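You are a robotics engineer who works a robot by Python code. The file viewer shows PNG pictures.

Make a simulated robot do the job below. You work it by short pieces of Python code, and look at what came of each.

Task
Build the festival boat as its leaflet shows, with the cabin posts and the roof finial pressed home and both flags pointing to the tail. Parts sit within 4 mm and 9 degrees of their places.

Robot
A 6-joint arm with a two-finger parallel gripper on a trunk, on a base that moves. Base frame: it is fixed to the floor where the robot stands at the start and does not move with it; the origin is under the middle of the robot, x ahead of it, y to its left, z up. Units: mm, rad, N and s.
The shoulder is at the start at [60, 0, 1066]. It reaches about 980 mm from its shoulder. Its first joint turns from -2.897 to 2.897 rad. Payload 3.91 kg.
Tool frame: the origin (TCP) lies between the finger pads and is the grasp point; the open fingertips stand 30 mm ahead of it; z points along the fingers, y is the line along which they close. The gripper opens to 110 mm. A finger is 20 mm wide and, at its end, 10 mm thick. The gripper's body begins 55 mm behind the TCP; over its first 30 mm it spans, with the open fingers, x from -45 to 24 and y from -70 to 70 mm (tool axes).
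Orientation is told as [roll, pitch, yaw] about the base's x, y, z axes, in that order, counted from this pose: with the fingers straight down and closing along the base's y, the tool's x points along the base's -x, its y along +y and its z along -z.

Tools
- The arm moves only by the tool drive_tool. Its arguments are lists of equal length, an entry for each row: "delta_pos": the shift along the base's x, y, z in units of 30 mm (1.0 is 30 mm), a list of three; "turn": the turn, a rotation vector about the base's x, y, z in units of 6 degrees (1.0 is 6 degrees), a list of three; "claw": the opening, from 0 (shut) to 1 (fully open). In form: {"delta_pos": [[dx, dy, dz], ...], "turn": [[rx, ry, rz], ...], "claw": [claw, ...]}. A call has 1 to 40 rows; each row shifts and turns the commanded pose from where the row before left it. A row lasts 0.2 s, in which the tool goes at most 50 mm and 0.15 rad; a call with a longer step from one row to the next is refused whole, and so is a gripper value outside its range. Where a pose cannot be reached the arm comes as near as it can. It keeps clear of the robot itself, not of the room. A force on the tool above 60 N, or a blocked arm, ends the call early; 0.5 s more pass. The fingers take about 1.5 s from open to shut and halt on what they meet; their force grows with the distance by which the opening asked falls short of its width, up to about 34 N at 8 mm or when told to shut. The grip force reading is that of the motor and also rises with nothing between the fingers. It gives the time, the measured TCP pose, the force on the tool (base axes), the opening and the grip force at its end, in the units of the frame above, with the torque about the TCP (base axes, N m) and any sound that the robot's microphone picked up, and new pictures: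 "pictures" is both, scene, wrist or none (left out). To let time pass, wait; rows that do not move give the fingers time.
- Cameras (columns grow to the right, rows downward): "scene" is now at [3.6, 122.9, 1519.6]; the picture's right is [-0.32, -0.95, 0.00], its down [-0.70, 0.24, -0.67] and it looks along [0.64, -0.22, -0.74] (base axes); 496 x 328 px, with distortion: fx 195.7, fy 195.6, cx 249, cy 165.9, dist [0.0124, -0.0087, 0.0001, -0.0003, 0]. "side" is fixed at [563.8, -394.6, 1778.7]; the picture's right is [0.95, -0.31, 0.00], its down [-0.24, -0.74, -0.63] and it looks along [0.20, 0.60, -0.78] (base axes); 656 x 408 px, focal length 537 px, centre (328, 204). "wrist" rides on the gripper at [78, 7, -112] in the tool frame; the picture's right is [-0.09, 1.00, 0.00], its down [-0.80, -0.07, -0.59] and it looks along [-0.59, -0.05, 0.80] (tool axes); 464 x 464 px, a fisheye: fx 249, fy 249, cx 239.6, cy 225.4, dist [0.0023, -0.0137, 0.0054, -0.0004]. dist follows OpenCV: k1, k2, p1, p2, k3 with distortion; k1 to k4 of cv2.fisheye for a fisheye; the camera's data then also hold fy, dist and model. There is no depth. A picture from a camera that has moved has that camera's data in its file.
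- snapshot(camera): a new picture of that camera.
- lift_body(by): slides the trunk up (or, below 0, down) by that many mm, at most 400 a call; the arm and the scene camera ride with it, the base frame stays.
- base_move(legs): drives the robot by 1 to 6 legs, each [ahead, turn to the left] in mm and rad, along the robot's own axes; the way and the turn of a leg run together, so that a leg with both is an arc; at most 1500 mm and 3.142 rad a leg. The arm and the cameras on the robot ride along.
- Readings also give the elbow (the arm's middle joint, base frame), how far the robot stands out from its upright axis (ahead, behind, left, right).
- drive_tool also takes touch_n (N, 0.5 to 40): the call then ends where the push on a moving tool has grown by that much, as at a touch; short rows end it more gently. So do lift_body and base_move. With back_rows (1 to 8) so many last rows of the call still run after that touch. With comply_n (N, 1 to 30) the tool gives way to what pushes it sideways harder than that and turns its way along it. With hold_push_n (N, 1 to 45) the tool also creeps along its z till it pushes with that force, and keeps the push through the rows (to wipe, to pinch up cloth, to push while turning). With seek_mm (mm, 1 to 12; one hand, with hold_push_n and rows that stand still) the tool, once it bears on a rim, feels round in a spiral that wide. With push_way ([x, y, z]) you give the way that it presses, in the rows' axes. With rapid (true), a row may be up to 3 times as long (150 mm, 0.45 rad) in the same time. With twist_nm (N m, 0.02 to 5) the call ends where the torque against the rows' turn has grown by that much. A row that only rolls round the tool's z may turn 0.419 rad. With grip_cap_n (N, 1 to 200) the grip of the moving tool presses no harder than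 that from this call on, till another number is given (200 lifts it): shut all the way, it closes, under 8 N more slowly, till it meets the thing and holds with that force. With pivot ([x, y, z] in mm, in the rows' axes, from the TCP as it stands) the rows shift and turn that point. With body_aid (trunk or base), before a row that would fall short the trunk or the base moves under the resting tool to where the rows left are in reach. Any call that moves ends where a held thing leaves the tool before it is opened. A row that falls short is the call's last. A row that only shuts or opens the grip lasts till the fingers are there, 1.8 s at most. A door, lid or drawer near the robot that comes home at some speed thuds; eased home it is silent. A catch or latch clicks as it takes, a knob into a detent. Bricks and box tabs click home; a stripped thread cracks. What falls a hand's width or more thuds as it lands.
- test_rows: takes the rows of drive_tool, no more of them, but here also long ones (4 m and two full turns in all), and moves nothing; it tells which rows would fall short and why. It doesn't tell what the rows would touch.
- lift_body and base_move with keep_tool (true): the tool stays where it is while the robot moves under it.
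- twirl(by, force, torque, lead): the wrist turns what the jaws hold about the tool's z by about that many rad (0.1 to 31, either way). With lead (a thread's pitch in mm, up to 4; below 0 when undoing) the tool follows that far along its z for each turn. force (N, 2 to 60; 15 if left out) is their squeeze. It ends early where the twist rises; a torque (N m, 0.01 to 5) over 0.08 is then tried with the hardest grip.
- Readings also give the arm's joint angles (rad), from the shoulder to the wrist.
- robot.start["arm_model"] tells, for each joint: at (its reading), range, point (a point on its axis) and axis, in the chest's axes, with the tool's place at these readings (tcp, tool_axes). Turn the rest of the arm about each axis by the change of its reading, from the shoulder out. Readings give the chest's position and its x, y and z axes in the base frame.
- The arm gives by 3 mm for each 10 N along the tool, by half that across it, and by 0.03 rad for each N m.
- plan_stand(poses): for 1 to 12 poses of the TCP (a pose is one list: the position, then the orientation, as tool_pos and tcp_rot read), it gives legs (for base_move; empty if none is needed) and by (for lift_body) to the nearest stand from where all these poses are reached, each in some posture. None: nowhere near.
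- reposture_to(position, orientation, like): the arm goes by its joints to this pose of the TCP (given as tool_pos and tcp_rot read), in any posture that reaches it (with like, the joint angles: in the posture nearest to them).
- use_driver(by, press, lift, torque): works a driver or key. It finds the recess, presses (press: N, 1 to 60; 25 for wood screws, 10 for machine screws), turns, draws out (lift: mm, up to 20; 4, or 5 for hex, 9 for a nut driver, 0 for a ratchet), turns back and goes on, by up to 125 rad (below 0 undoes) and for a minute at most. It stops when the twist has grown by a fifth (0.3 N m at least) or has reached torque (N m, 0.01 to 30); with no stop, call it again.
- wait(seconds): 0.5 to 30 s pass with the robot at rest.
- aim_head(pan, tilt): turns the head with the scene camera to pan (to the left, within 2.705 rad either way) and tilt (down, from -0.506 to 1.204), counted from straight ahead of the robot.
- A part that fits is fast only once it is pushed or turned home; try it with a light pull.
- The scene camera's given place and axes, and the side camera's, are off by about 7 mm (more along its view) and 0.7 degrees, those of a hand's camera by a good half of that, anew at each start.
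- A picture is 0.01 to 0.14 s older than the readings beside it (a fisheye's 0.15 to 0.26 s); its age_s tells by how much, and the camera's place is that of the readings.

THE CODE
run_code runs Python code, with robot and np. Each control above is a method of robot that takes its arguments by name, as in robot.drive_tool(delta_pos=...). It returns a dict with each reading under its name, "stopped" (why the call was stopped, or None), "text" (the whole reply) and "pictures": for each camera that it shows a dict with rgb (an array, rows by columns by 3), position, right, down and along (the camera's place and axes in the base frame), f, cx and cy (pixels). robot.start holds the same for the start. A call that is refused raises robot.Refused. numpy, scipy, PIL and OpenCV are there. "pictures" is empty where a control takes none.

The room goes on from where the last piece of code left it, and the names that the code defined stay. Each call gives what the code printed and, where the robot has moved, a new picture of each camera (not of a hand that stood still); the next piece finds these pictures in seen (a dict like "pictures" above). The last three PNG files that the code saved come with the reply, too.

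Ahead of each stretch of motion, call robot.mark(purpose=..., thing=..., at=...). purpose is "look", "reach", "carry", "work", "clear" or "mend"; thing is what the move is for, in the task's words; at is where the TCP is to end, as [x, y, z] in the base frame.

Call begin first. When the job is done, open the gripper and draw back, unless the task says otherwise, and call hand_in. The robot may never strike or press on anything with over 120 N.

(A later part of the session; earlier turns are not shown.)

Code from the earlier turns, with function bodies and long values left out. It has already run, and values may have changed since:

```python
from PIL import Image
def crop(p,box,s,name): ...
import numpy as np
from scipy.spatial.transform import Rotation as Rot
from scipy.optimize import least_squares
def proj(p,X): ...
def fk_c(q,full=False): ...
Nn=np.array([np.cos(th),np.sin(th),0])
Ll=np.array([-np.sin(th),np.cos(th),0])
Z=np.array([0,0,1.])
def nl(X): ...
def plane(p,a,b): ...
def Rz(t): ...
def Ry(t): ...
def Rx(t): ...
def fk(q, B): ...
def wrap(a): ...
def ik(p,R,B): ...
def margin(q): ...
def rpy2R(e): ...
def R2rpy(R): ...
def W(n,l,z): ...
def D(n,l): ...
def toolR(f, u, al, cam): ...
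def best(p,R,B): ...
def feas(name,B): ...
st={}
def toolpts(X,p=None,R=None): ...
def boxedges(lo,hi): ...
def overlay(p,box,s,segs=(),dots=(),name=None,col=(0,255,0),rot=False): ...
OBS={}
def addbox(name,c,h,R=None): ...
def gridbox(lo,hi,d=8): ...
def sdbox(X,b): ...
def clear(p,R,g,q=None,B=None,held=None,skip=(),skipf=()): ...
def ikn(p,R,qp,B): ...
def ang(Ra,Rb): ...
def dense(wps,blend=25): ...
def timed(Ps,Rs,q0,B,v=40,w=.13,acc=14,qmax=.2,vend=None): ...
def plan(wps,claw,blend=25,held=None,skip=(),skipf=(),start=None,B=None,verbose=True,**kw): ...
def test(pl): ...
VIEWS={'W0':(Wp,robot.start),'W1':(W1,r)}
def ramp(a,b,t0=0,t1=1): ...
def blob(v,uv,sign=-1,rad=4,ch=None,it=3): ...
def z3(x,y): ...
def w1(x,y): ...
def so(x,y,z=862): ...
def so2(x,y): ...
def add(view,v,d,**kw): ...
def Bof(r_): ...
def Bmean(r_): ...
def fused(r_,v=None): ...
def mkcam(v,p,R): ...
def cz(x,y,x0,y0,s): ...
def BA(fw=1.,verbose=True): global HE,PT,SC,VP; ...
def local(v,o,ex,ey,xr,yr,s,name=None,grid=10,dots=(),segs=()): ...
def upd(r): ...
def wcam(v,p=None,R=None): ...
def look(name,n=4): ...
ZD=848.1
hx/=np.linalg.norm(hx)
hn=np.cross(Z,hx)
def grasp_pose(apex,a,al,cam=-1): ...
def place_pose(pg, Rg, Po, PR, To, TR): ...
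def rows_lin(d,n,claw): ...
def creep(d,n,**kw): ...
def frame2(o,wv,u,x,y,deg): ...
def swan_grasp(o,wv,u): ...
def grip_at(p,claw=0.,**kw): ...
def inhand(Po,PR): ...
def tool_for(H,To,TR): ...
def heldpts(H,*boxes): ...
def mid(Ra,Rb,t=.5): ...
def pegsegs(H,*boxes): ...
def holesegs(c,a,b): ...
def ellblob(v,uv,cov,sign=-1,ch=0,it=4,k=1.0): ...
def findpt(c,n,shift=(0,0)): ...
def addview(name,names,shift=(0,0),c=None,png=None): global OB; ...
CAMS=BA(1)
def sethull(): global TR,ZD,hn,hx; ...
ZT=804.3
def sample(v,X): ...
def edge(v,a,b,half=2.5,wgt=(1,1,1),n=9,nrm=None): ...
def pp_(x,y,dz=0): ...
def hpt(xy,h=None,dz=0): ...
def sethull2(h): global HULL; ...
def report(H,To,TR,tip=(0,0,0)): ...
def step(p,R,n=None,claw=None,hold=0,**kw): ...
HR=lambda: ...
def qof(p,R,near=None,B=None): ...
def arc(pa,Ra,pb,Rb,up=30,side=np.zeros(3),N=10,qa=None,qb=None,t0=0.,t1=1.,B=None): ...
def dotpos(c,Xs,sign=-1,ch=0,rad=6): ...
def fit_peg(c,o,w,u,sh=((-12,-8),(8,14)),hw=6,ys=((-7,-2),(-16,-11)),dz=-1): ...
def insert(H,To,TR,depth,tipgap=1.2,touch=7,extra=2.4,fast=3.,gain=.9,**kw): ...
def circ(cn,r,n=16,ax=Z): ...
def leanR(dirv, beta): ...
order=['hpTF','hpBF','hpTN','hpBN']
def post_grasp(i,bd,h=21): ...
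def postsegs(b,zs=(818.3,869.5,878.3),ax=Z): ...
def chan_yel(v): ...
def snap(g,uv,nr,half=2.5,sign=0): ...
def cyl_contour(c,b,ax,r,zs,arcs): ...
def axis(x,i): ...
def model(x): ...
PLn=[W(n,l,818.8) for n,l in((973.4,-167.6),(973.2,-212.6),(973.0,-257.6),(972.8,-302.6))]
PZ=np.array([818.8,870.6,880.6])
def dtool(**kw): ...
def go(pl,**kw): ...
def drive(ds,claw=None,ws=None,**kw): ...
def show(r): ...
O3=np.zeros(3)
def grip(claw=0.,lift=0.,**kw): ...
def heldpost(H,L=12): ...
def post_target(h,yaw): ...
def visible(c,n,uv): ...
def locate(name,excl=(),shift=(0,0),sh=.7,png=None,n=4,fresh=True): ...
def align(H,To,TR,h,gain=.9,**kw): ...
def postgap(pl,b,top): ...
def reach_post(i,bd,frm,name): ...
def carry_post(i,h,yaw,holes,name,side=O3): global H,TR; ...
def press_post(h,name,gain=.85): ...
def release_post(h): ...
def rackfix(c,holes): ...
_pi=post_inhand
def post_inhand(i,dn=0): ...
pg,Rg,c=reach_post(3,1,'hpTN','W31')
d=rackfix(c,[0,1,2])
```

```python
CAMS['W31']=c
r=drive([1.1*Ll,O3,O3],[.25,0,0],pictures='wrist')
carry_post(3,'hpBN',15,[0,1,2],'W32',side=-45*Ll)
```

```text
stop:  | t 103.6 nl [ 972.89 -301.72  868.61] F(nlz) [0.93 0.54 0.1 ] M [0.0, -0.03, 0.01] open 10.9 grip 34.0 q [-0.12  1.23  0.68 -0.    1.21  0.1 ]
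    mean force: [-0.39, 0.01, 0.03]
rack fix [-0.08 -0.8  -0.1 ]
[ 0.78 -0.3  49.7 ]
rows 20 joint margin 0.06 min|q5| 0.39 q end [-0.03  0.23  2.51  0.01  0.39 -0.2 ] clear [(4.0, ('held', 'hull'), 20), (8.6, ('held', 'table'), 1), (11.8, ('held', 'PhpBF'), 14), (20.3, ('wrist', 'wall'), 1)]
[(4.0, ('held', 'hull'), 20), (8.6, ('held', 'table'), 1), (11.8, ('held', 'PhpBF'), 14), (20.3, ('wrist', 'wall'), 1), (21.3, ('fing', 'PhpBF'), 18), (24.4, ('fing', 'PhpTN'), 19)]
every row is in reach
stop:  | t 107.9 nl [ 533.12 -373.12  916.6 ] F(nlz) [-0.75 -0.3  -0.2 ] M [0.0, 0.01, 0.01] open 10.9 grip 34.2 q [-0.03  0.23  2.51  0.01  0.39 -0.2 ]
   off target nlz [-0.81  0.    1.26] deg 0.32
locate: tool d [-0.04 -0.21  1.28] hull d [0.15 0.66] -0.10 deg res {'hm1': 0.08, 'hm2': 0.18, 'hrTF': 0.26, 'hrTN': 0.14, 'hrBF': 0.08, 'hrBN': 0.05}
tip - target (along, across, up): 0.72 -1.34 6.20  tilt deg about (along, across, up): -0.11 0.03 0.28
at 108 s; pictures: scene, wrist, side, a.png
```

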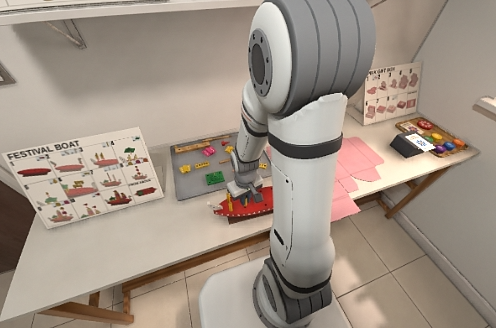

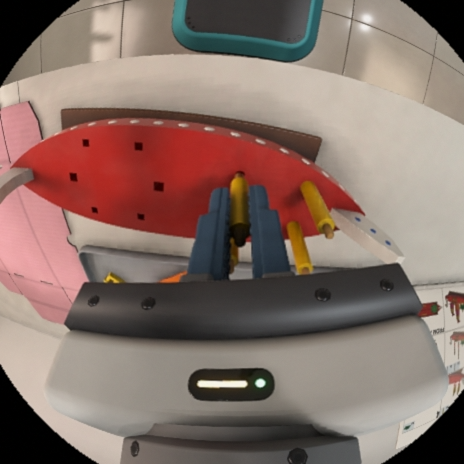

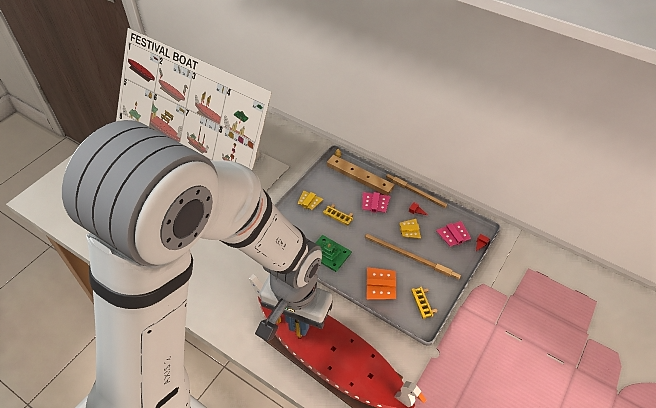

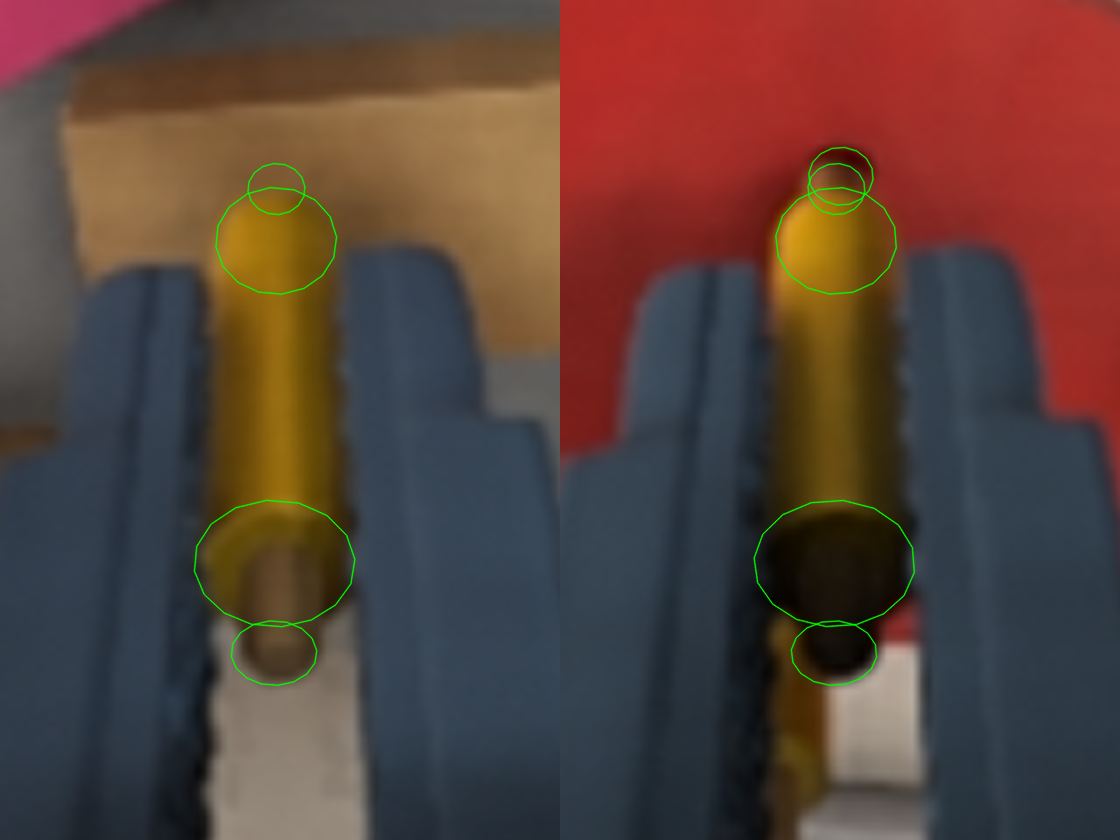

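```python
r=press_post('hpBN','W33',gain=.8)
rc=np.mean([PT[k] for k in('rNL','rNR','rFL','rFR')],0); rx=(PT['rNR']+PT['rFR']-PT['rNL']-PT['rFL']); rx[2]=0; rx/=np.linalg.norm(rx); ry=np.cross(Z,rx); print(nl(rc),nl(rx))
im1=local(CAMS['W2'],rc,rx,ry,(-50,50),(-45,45),7); im2=local(CAMS['W8'],rc,rx,ry,(-50,50),(-45,45),7); Image.fromarray(np.hstack([im1,im2])).save('b.png')
crop(VIEWS['W21'][0],(325,160,420,250),11,'c.png')
```

```text
stop:  | t 110.7 nl [ 533.89 -373.02  899.12] F(nlz) [-2.73 -2.18 10.7 ] M [-0.19, 0.09, -0.01] open 10.9 grip 34.5 q [-0.03  0.28  2.52  0.    0.33 -0.18]
    heard: snap
locate: tool d [ 0.    0.21 -0.06] hull d [-0.   -0.21] 0.00 deg res {'hm1': 0.04, 'hm2': 0.19, 'hrTF': 0.24, 'hrTN': 0.14, 'hrBF': 0.04, 'hrBN': 0.06}
tip - target (along, across, up): 0.26 -0.12 -0.27  tilt deg about (along, across, up): 0.16 -0.07 -0.31
[[ 743.39 -298.01  811.09]] [[-0.01 -1.    0.  ]]
at 111 s; pictures: scene, wrist, side, a.png, b.png, c.png
```

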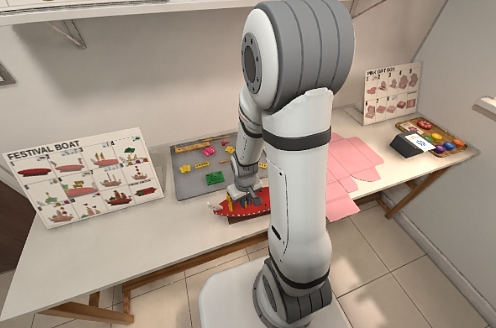

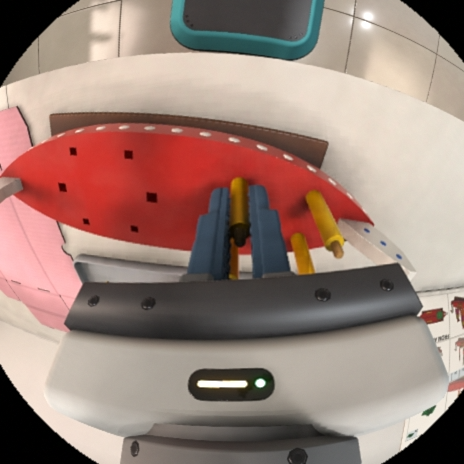

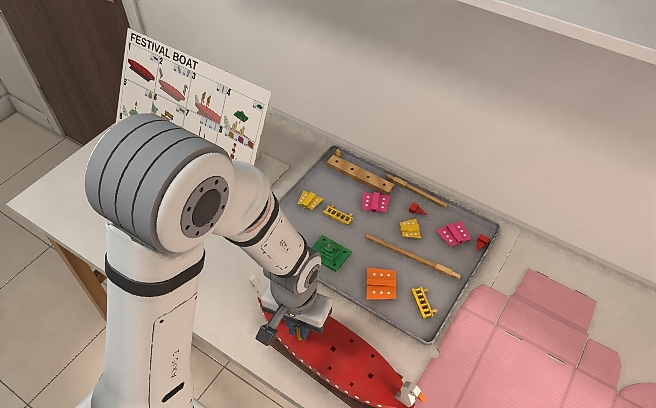

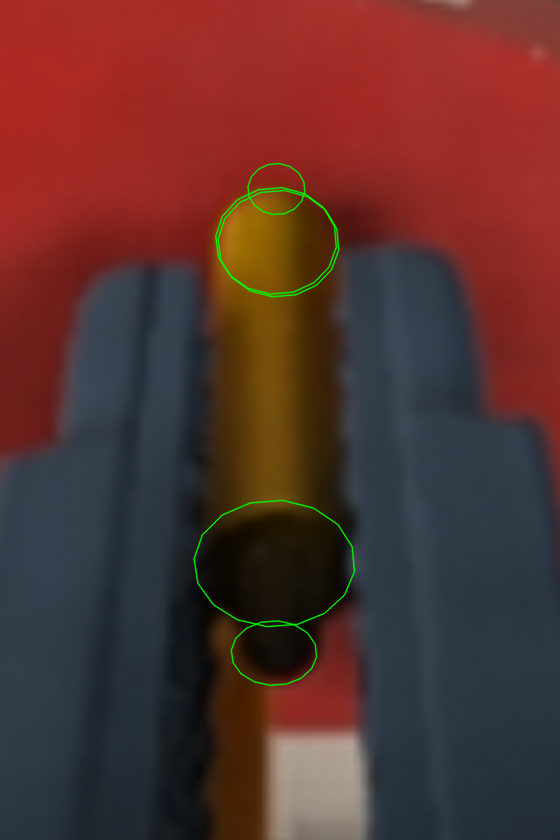

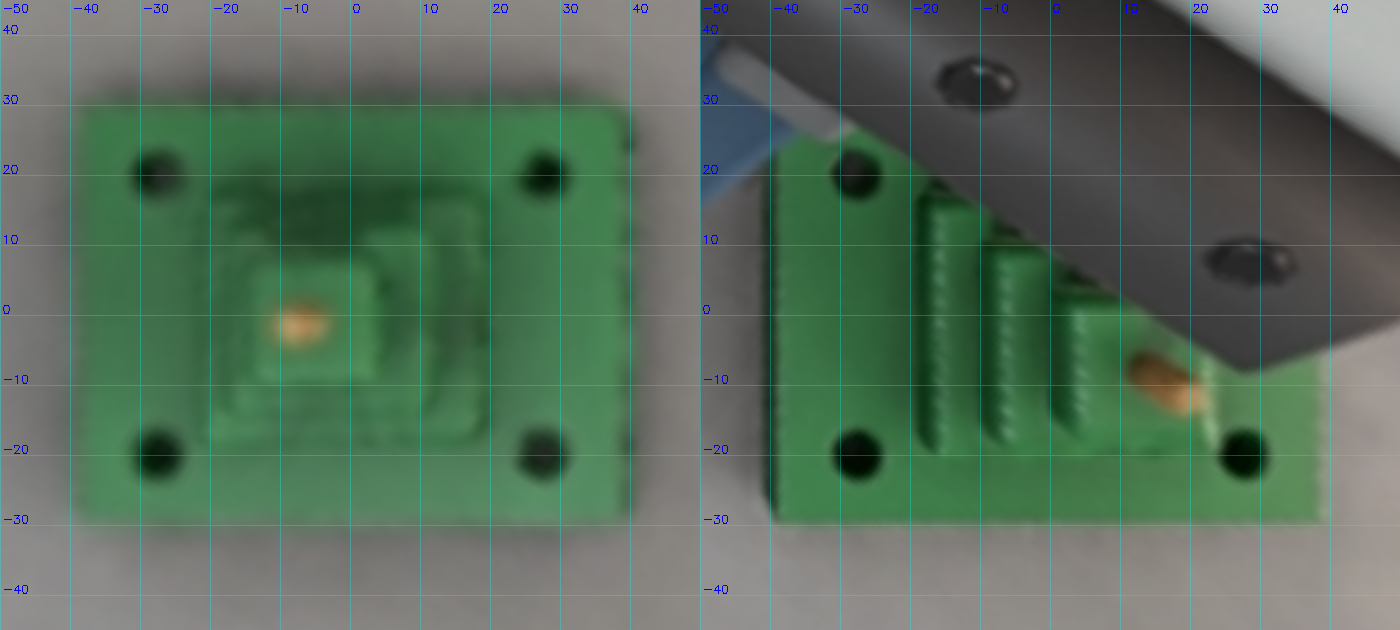

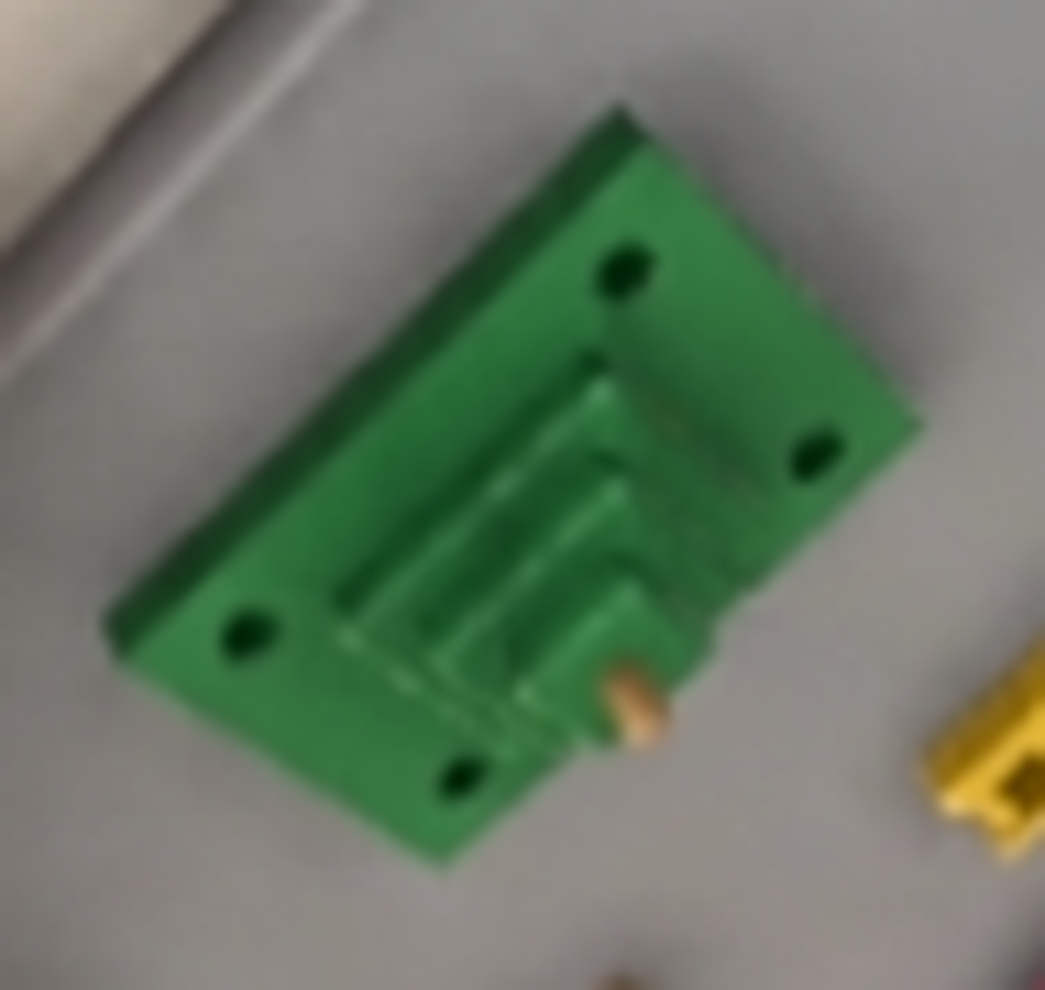

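```python
release_post('hpBN')
Rg=leanR(-ry,0); pg=rc*[1,1,0]+(ZT+31.3)*Z
pl=plan(arc(st['p']+55*Z,st['R'],pg+125*Z-25*Nn,Rg,up=10,N=4)+[(pg+60*Z,Rg),(pg+14*Z,Rg)],ramp(.2,.87,.3,.75),skipf=('PhpBN',),blend=22,acc=10); print(pl['clear'][:8], postgap(pl,PT['hpBN'],ZD+62))
assert pl['clear'][0][0]>5
robot.mark(purpose='reach',thing='roof',at=pg.tolist())
r=go(pl); c=look('W34')
RH={'rNL':(-27.5,-20),'rNR':(27.5,-20),'rFL':(-27.5,20),'rFR':(27.5,20)}
def roof_fit(c,rc,rx,names=('rNL','rNR','rFL','rFR')):
    ry=np.cross(Z,rx); P_=lambda x:[rc+x[0]*rx+x[1]*ry+x[3]*Z+Rz(x[2])@(RH[k][0]*rx+RH[k][1]*ry) for k in names]
    uv=np.array([blob(c,u_,-1,8,1) for u_ in proj(c,P_([0,0,0,0]))])
    s=least_squares(lambda x:np.r_[(proj(c,P_(x))-uv).ravel()/.15,x[3]/.5],np.zeros(4)); x=s.x
    print('roof shift',x[:2],'yaw %.2f'%np.degrees(x[2]),'dz %.2f'%x[3],'res',(s.fun[:-1]*.15).round(2))
    return rc+x[0]*rx+x[1]*ry+x[3]*Z,Rz(x[2])@rx
rc2,rx2=roof_fit(c,rc,rx); overlay(c,(120,90,360,280),5,sum([circ(rc2+a*rx2+b*np.cross(Z,rx2),3.5) for a,b in RH.values()],[]),name='a.png');
```

```text
stop:  | t 111.5 nl [ 535.32 -372.13  897.41] F(nlz) [-0.83  0.4  -0.2 ] M [0.04, -0.03, 0.04] open 21.6 grip 0.0 q [-0.03  0.29  2.52  0.02  0.32 -0.21]
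rows 14 joint margin 0.05 min|q5| 0.32 q end [-0.17  0.72  1.84 -0.    0.58  0.16] clear [(8.7, ('fing', 'roof0'), 13), (15.6, ('fing', 'table'), 14), (16.5, ('fing', 'PhpBF'), 4), (17.9, ('fing', 'PhpTN'), 1)]
[(8.7, ('fing', 'roof0'), 13), (15.6, ('fing', 'table'), 14), (16.5, ('fing', 'PhpBF'), 4), (17.9, ('fing', 'PhpTN'), 1), (20.2, ('fing', 'PhpTF'), 4), (23.6, ('fing', 'hull'), 1), (45.0, ('fing', 'tail'), 5), (71.6, ('body', 'roof0'), 14)] [  4.5   4.5   4.5  22.6  56.3  91.2 125.6 159.6 179.  188.4 189.1 188.7 188.7 188.7]
stop:  | t 114.6 nl [ 742.62 -299.34  851.07] F(nlz) [-0.45  0.23  0.4 ] M [-0.01, -0.02, 0.01] open 95.4 grip 0.0 q [-0.17  0.71  1.84 -0.    0.58  0.16]
   off target nlz [-0.77 -1.34  1.47] deg 0.37
roof shift [1.24 0.12] yaw 0.02 dz -1.04 res [ 0.05  0.01 -0.07 -0.15  0.01 -0.02 -0.    0.2 ]
at 115 s; pictures: scene, wrist, side, a.png
```

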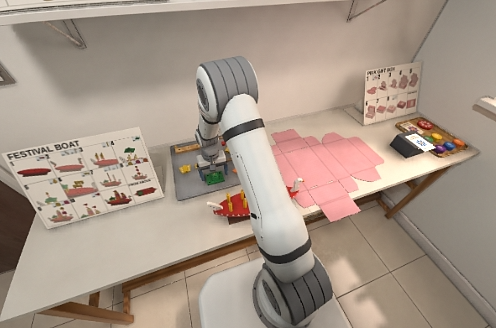

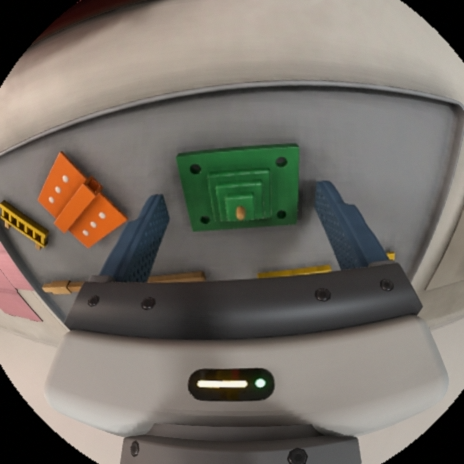

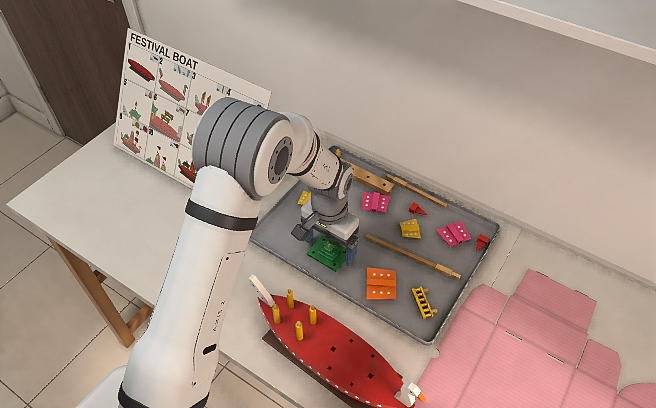

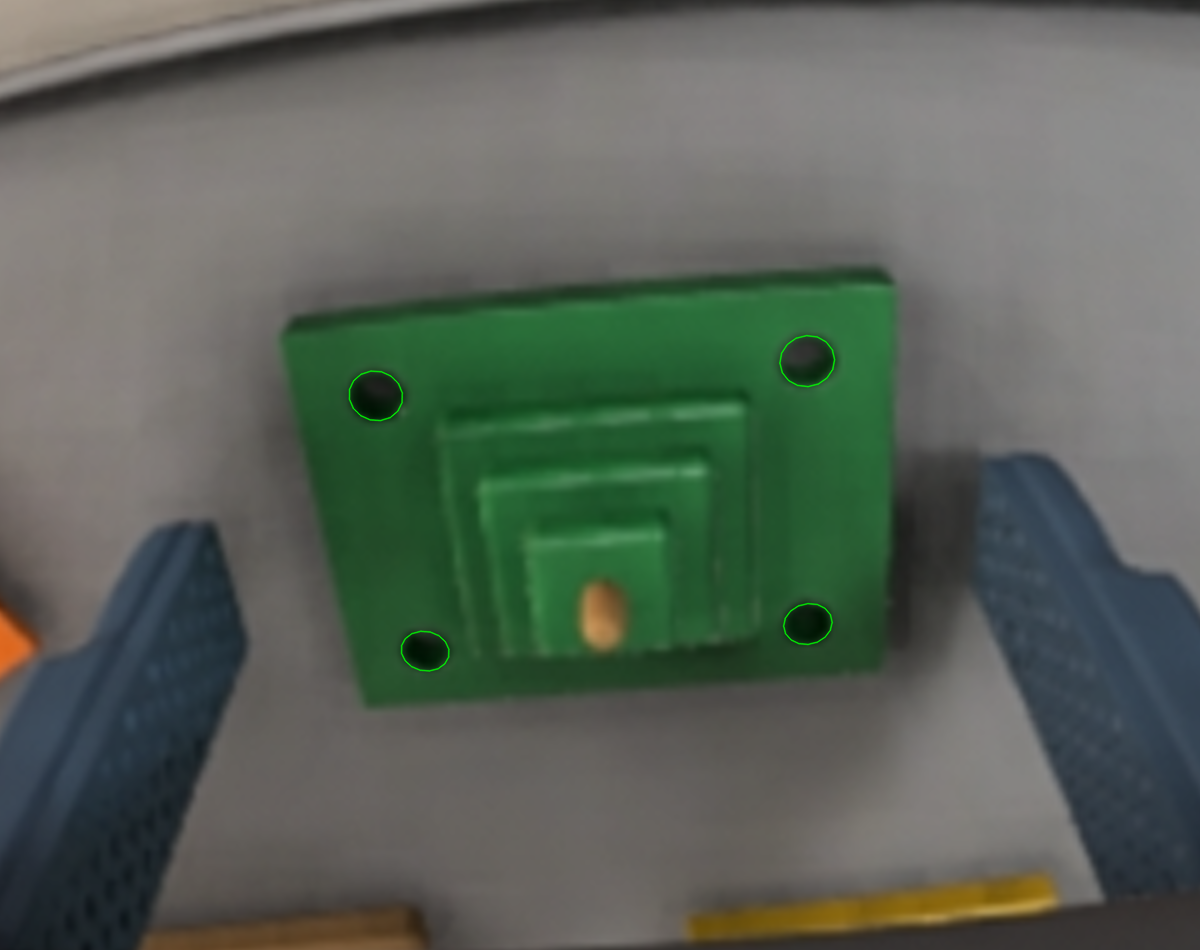

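```python
def roof_fit(c,rc,rx,names=('rNL','rNR','rFL','rFR')):
    ry=np.cross(Z,rx); P_=lambda x:[rc+x[0]*rx+x[1]*ry+x[3]*Z+Rz(x[2])@(RH[k][0]*rx+RH[k][1]*ry) for k in names]
    g=c['f32'][...,1]-c['f32'][...,0]; vv={'f32':g[...,None],'rgb':c['rgb']}
    uv=np.array([blob(vv,u_,-1,8.5,0,it=5) for u_ in proj(c,P_([0,0,0,0]))])
    s=least_squares(lambda x:np.r_[(proj(c,P_(x))-uv).ravel()/.15,x[3]/.7],np.zeros(4)); x=s.x
    print('roof shift',x[:2],'yaw %.2f'%np.degrees(x[2]),'dz %.2f'%x[3],'res',(s.fun[:-1]*.15).round(2))
    return rc+x[0]*rx+x[1]*ry+x[3]*Z,Rz(x[2])@rx
rc2,rx2=roof_fit(c,rc,rx)
Rg=leanR(-np.cross(Z,rx2),0); pg=rc2+25.0*Z
pl=plan([(pg,Rg)],.82,skipf=('table','roof0'),v=8,acc=4); r=go(pl,pictures='wrist')
c=look('W35'); rc3,rx3=roof_fit(c,rc2,rx2); print('TCP over plate top',nl(st['p']-rc3))
if np.linalg.norm((rc3-st['p'])[:2])<3:
    dz=np.clip(rc3[2]+25-st['p'][2],-1.5,.5); r=drive([dz*Z,O3,O3],[.82,0,0],pictures='wrist')
    c=look('W36'); rc4,rx4=roof_fit(c,rc3,rx3); print('TCP over plate top',nl(st['p']-rc4))
    overlay(c,(120,90,360,280),5,sum([circ(rc4+a*rx4+b*np.cross(Z,rx4),3.5) for a,b in RH.values()],[]),name='a.png');
```

```text
roof shift [ 1.16 -0.07] yaw -0.06 dz -1.04 res [ 0.42  0.21 -0.14 -0.1  -0.32 -0.56 -0.    0.43]
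rows 4 joint margin 0.72 min|q5| 0.56 q end [-0.17  0.74  1.84 -0.    0.56  0.16] clear [(57.1, ('body', 'roof0'), 4), (65.4, ('body', 'PhpTF'), 4), (79.1, ('neck', 'roof0'), 4), (84.7, ('body', 'tail'), 4)]
stop:  | t 115.7 nl [ 743.9  -298.87  833.58] F(nlz) [-1.22  0.07  4.1 ] M [-0.16, -0.12, -0.06] open 90.5 grip 0.6 q [-0.17  0.75  1.84  0.    0.56  0.16]
   off target nlz [ 0.6   0.29 -1.47] deg 0.08
roof shift [-0.75  0.77] yaw -0.04 dz -0.38 res [ 0.04  0.3  -0.03 -0.29 -0.02 -0.41 -0.    0.41]
TCP over plate top [[-0.18 -0.45 23.91]]
stop:  | t 116.9 nl [ 744.65 -298.58  835.08] F(nlz) [0.  0.  0.7] M [0.01, -0.01, 0.01] open 77.0 grip 34.2 q [-0.17  0.75  1.84  0.    0.56  0.16]
    mean force: [-0.08, 0.08, 0.44]
roof shift [0.37 0.61] yaw -0.15 dz 1.47 res [-0.13  0.34 -0.04 -0.36  0.03 -0.29  0.14  0.3 ]
TCP over plate top [[-0.03  0.22 23.93]]
at 117 s; pictures: scene, wrist, side, a.png
```

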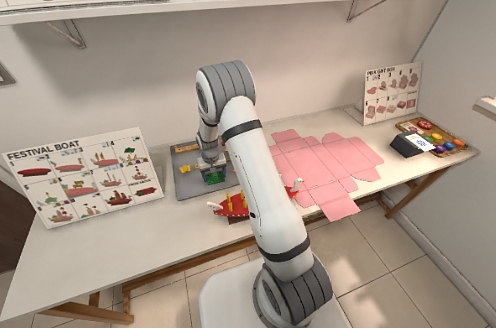

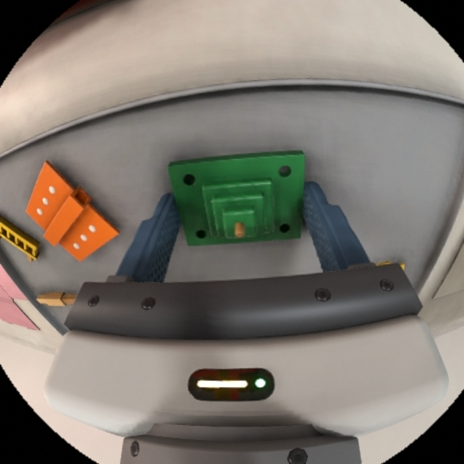

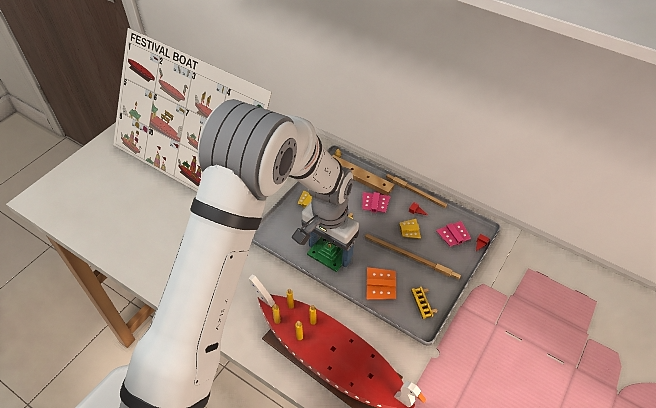

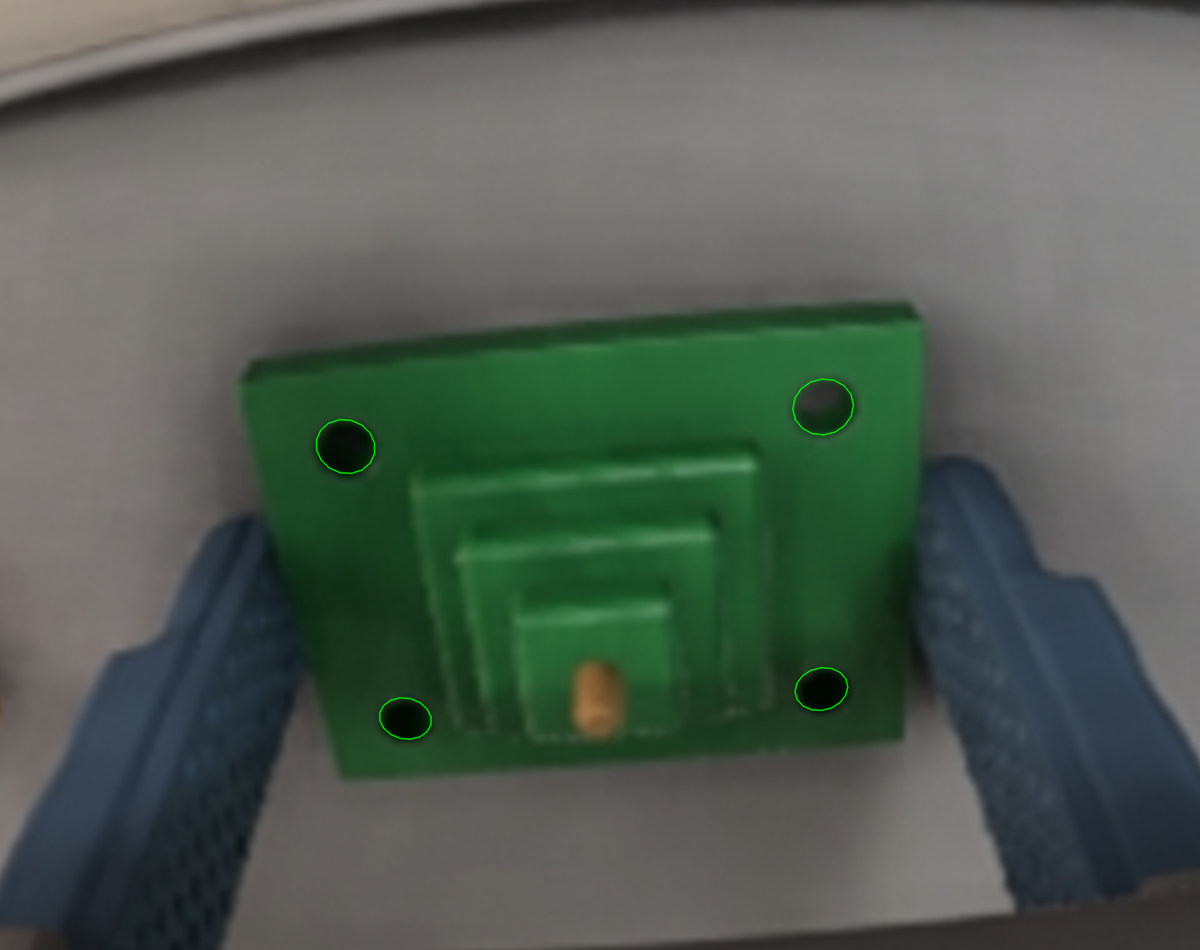

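```python
H=inhand(rc4-6*Z,np.c_[rx4,np.cross(Z,rx4),Z]); HP=heldpts(H,((-39,-30,0),(39,30,6))); OBS.pop('roof0',None)
def roofT(): return hpt((-85.5,0),dz=51.8),np.c_[hx,hn,Z]
To,TR=roofT(); pq,Rq=tool_for(H,To,TR)
p1=st['p']+85*Z-10*Nn
pl=plan([(p1,st['R']),(pq+48*Z+75*Nn,mid(st['R'],Rq,.7)),(pq+42*Z,Rq),(pq+13.5*Z,Rq)],0,held=HP,skipf=('table',),blend=30,acc=10); print(pl['clear'][:8])
assert pl['clear'][0][0]>2.5
robot.mark(purpose='carry',thing='roof',at=pq.tolist())
r=go(pl); c=locate('W37',png='b.png'); To,TR=roofT(); report(H,To,TR)
def roofsegs(H): return sum([circ(toolpts(H[0]+H[1]@[a,b,6])[0],3.5) for a,b in RH.values()],[])
overlay(c,(120,60,360,280),5,roofsegs(H)+sum([postsegs(PT[h],ZD+PZ-PZ[0]) for h in order],[]),name='a.png');
```

```text
rows 13 joint margin 0.15 min|q5| 0.53 q end [-0.11  0.2   2.42 -0.    0.53  0.15] clear [(3.3, ('held', 'PhpBF'), 13), (3.3, ('held', 'PhpBN'), 13), (3.3, ('held', 'PhpTF'), 13), (3.3, ('held', 'PhpTN'), 13)]
[(3.3, ('held', 'PhpBF'), 13), (3.3, ('held', 'PhpBN'), 13), (3.3, ('held', 'PhpTF'), 13), (3.3, ('held', 'PhpTN'), 13), (34.4, ('fing', 'PhpBF'), 9), (35.2, ('fing', 'PhpTF'), 9), (68.6, ('body', 'PhpTF'), 1), (82.8, ('held', 'hull'), 6)]
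stop:  | t 120.0 nl [ 554.58 -346.8   945.5 ] F(nlz) [ 0.97 -0.38  0.2 ] M [0.01, 0.0, 0.0] open 77.0 grip 34.4 q [-0.11  0.2   2.42 -0.01  0.53  0.16]
   off target nlz [-1.34 -0.26  0.64] deg 0.22
locate: tool d [ 0.12  0.08 -0.24] hull d [-0.39 -0.26] 0.02 deg res {'hm1': 0.05, 'hm2': 0.06, 'hrTF': 0.06, 'hrTN': 0.05, 'hrBF': 0.03, 'hrBN': 0.08}
tip - target (along, across, up): 0.17 -0.43 13.96  tilt deg about (along, across, up): 0.02 -0.17 -0.12
at 120 s; pictures: scene, wrist, side, b.png, a.png
```

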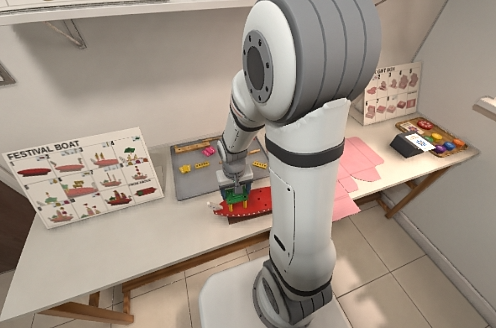

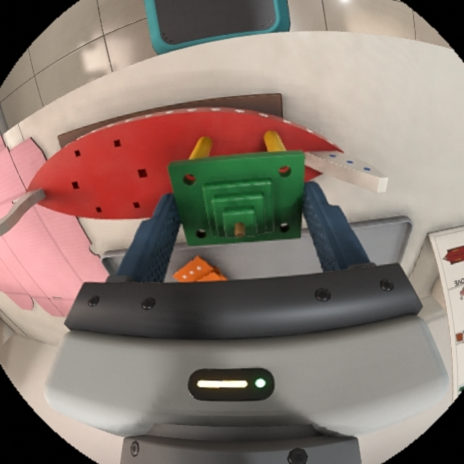

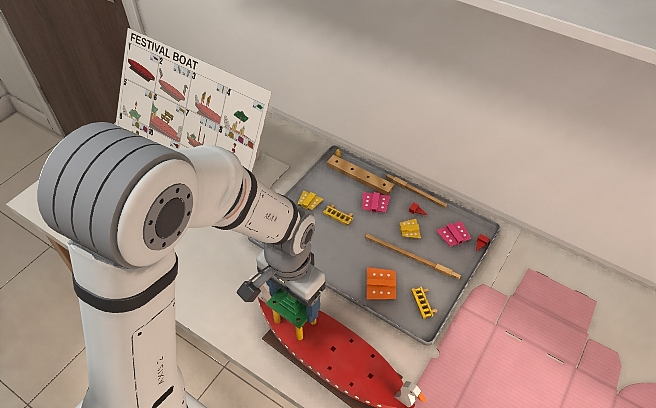

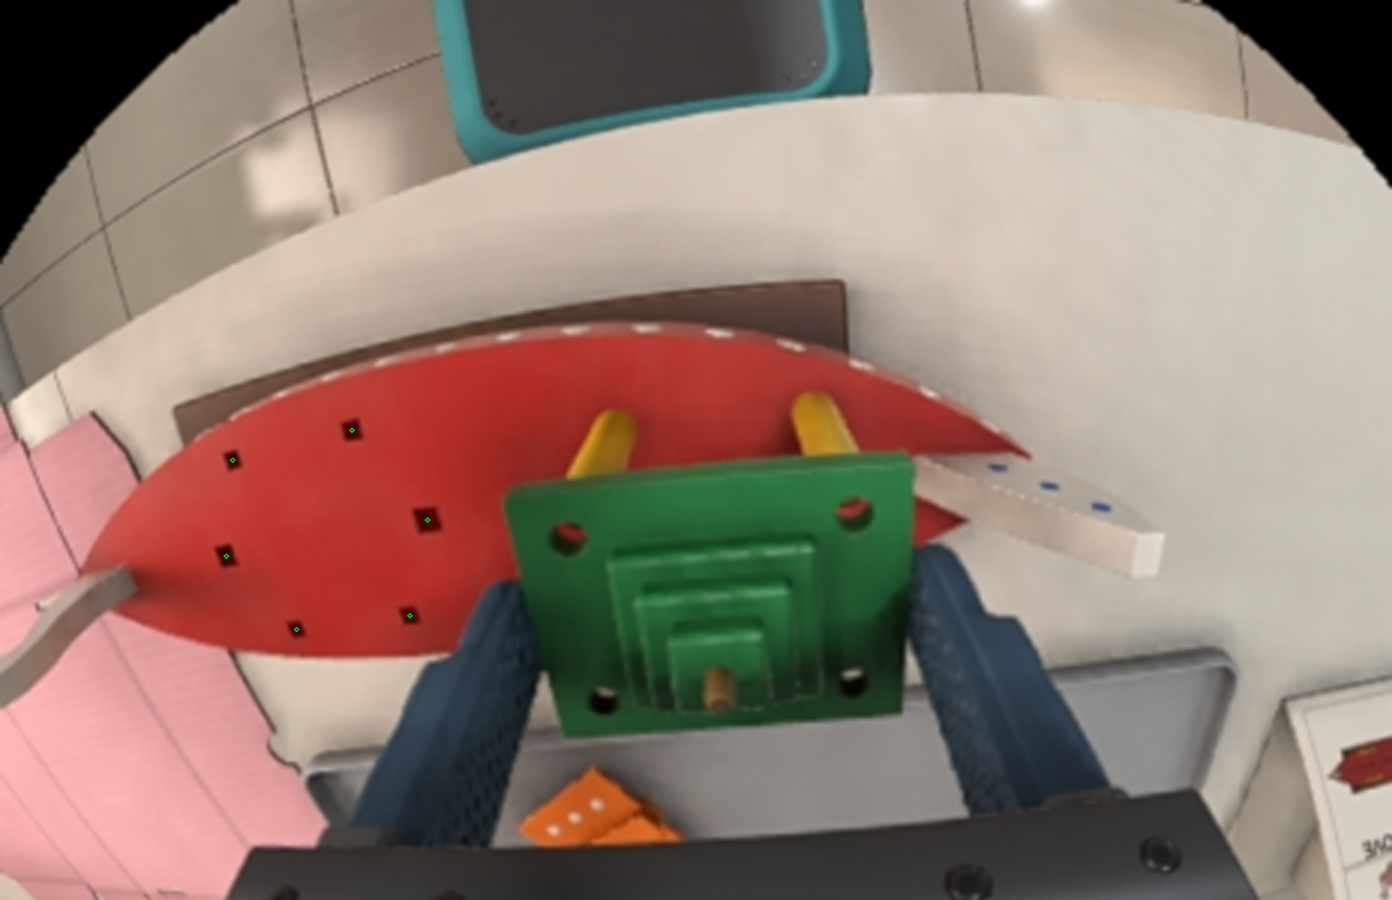

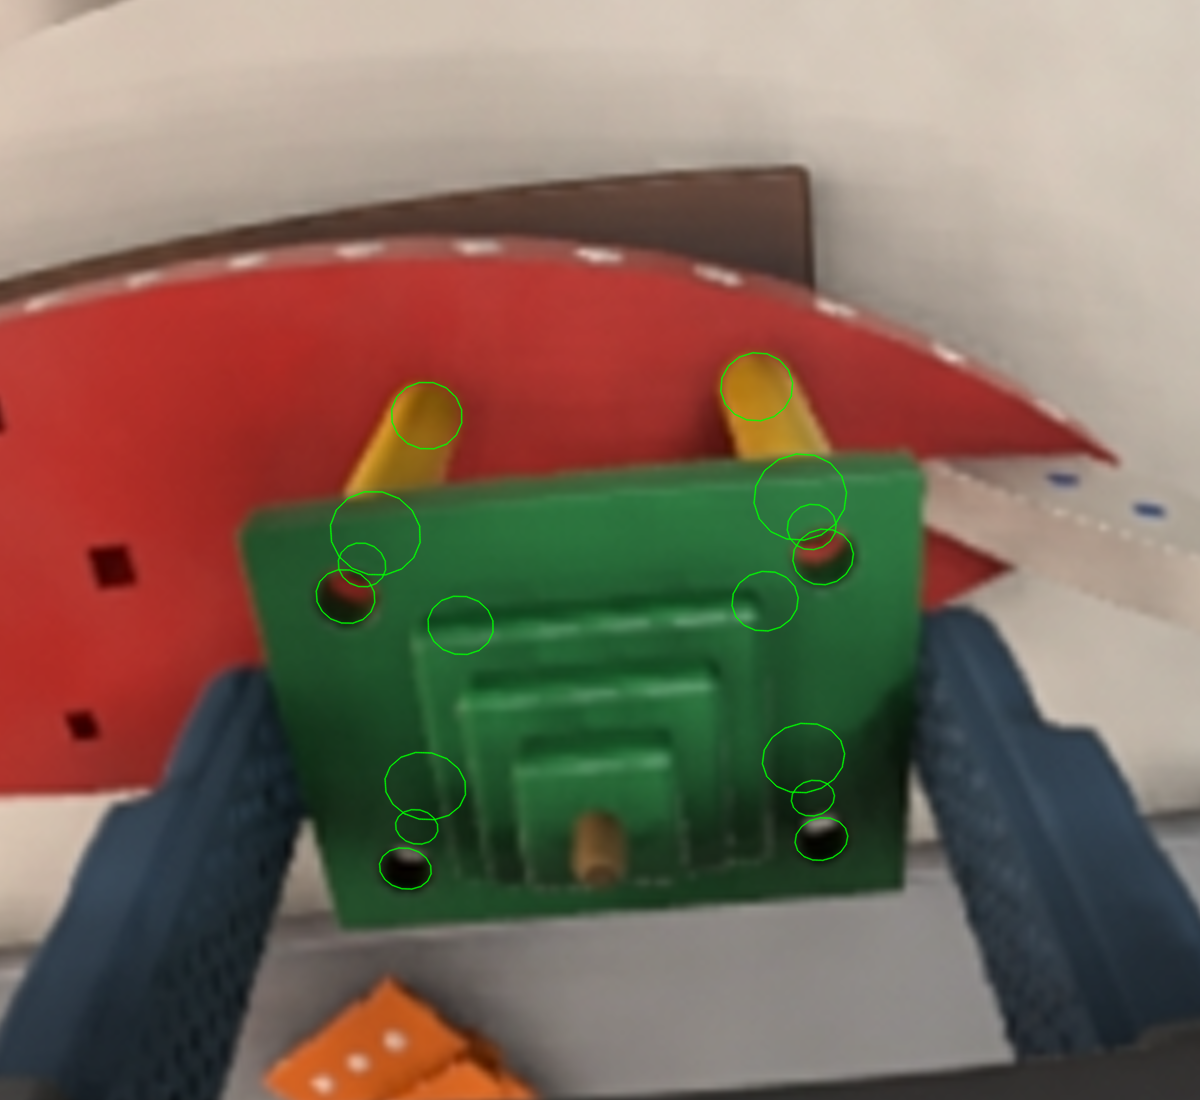

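```python
def insert(H,To,TR,depth,tipgap=1.2,touch=7,extra=2.4,fast=3.,gain=.85,**kw):
    pq,Rq=tool_for(H,To,TR); pa=pq+(depth+tipgap)*Z; d=pa-st['p']; d[:2]*=gain
    w=Rot.from_matrix(Rq@st['R'].T).as_rotvec(); n=max(2,int(np.ceil(abs(d[2])/3)))
    ds=[d/n]*n+[-1.2*Z]*3; rest=depth+tipgap-3.6-1.5; m=max(1,int(np.ceil(rest/fast))); ds+=[-rest/m*Z]*m; k=int(np.ceil((1.5+extra)/.8)); ds+=[-(1.5+extra)/k*Z]*k
    r=drive(ds,ws=[w/n]*n+[O3]*(len(ds)-n),touch_n=touch,**kw); report(H,To,TR); return r
r=insert(H,To,TR,10,touch=8,extra=3,gain=.6,pictures='wrist')
c=locate('W38',sh=.4); To,TR=roofT(); report(H,To,TR)
overlay(c,(120,60,360,280),5,roofsegs(H),name='a.png');
```

```text
stop: stopped in row 12: the force on the tool changed by as much  | t 122.8 nl [ 555.2  -347.67  933.13] F(nlz) [-0.06 -0.08  0.6 ] M [0.05, 0.04, 0.01] open 77.0 grip 34.3 q [-0.11  0.23  2.43 -0.01  0.49  0.16]
tip - target (along, across, up): 0.97 -0.24 1.78  tilt deg about (along, across, up): -0.02 -0.14 -0.14
locate: tool d [ 0.05  0.37 -0.12] hull d [-0.05 -0.37] 0.02 deg res {'hm1': 0.05, 'hm2': 0.06, 'hrTF': 0.04, 'hrTN': 0.07, 'hrBF': 0.08, 'hrBN': 0.04}
tip - target (along, across, up): 0.21 -0.17 1.66  tilt deg about (along, across, up): -0.02 -0.14 -0.17
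at 123 s; pictures: scene, wrist, side, a.png
```

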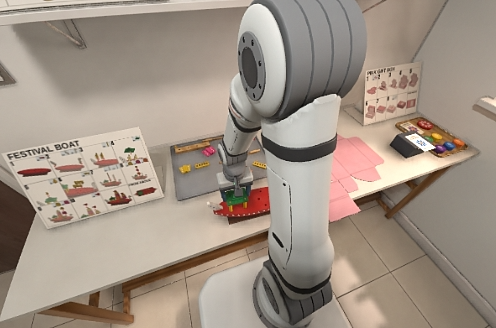

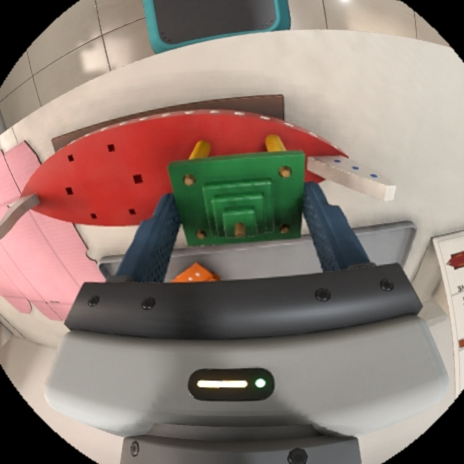

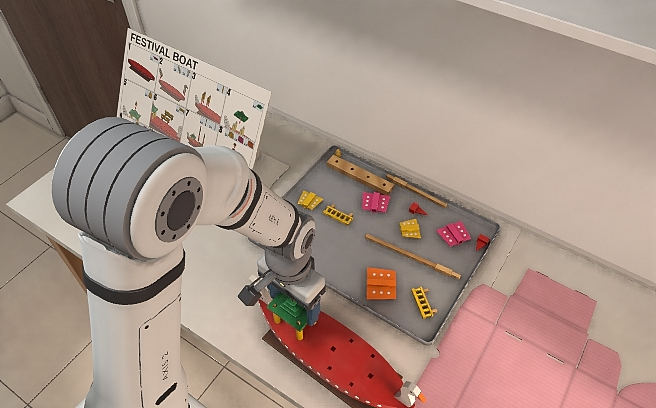

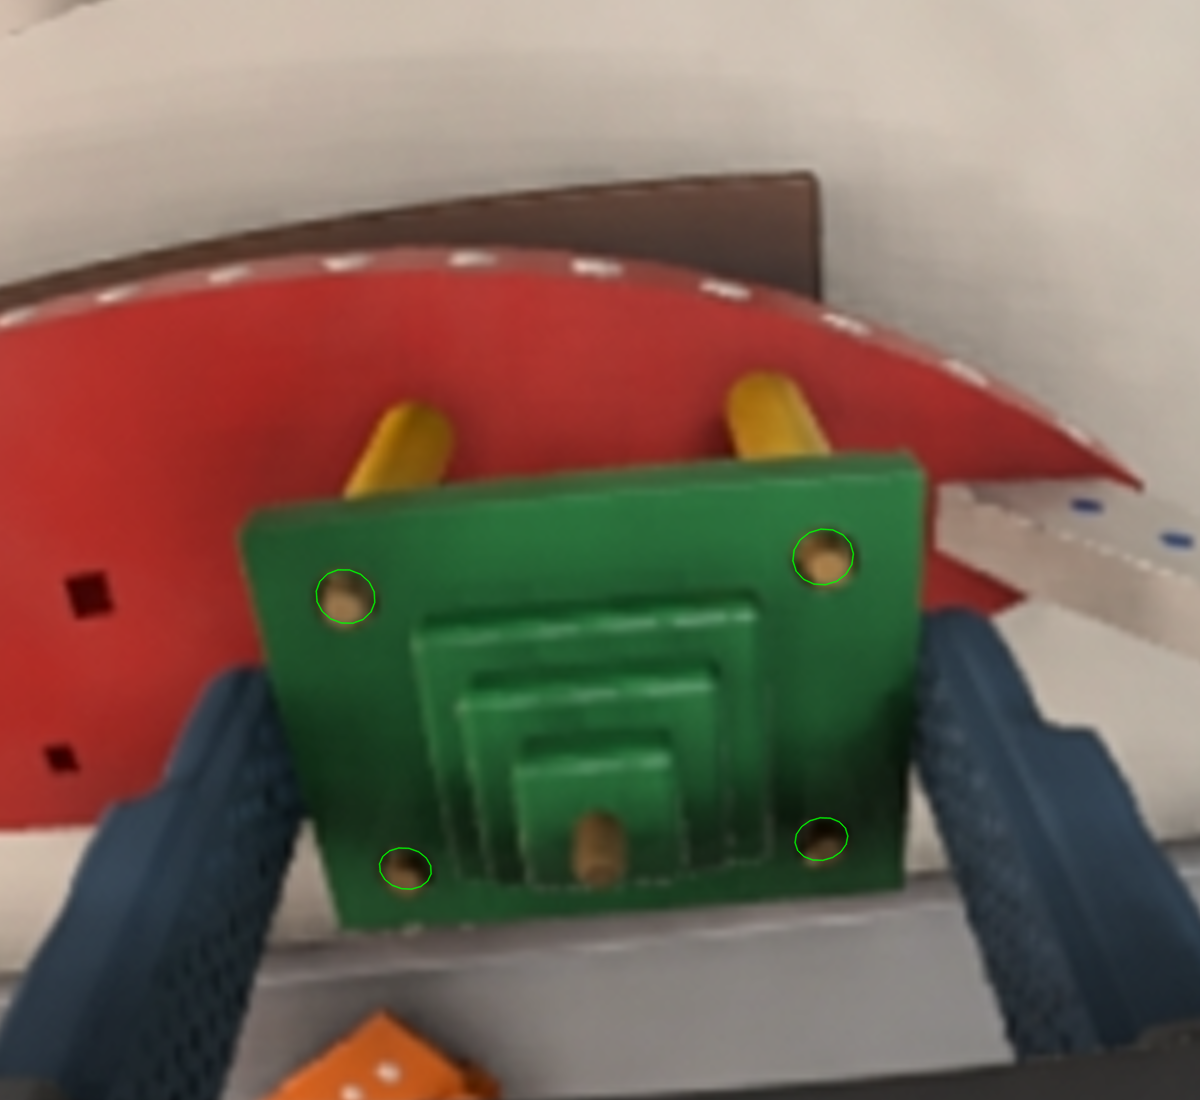

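```python
ZR=ZD+53.5
def vcam(k): 
    return CAMS[k] if k in CAMS else wcam(VIEWS[k][0],*fused(VIEWS[k][1],VIEWS[k][0]))
for k,hs in(('W25',[0]),('W28',[0,1])):
    c_=vcam(k); c_['position']=c_['position']+rackfix(c_,hs); CAMS[k]=c_
ims=[]
for k in('W17','W25','W28','W31'):
    u0=proj(vcam(k),W(1002,-155,815))[0].round().astype(int); bx=(u0[0]-22,u0[1]-24,u0[0]+22,u0[1]+26); print(k,bx,nl(vcam(k)['position']))
    ims.append(overlay(vcam(k),bx,14))
Image.fromarray(np.vstack([np.hstack(ims[:2]),np.hstack(ims[2:])])).save('a.png')
local(vcam('W31'),W(0,0,812),-Ll,Nn,(110,500),(900,1080),3.5,'b.png',grid=20);
```

```text
rack fix [ 0.32 -0.26  0.13]
rack fix [-1.18  0.31 -0.55]
W17 (np.int64(233), np.int64(155), np.int64(277), np.int64(205)) [[ 881.53 -158.91 1012.61]]
W25 (np.int64(293), np.int64(181), np.int64(337), np.int64(231)) [[ 883.41 -204.88  968.07]]
W28 (np.int64(344), np.int64(182), np.int64(388), np.int64(232)) [[ 890.23 -249.13  971.67]]
W31 (np.int64(389), np.int64(180), np.int64(433), np.int64(230)) [[ 893.86 -296.55  972.91]]
at 123 s; pictures: a.png, b.png
```

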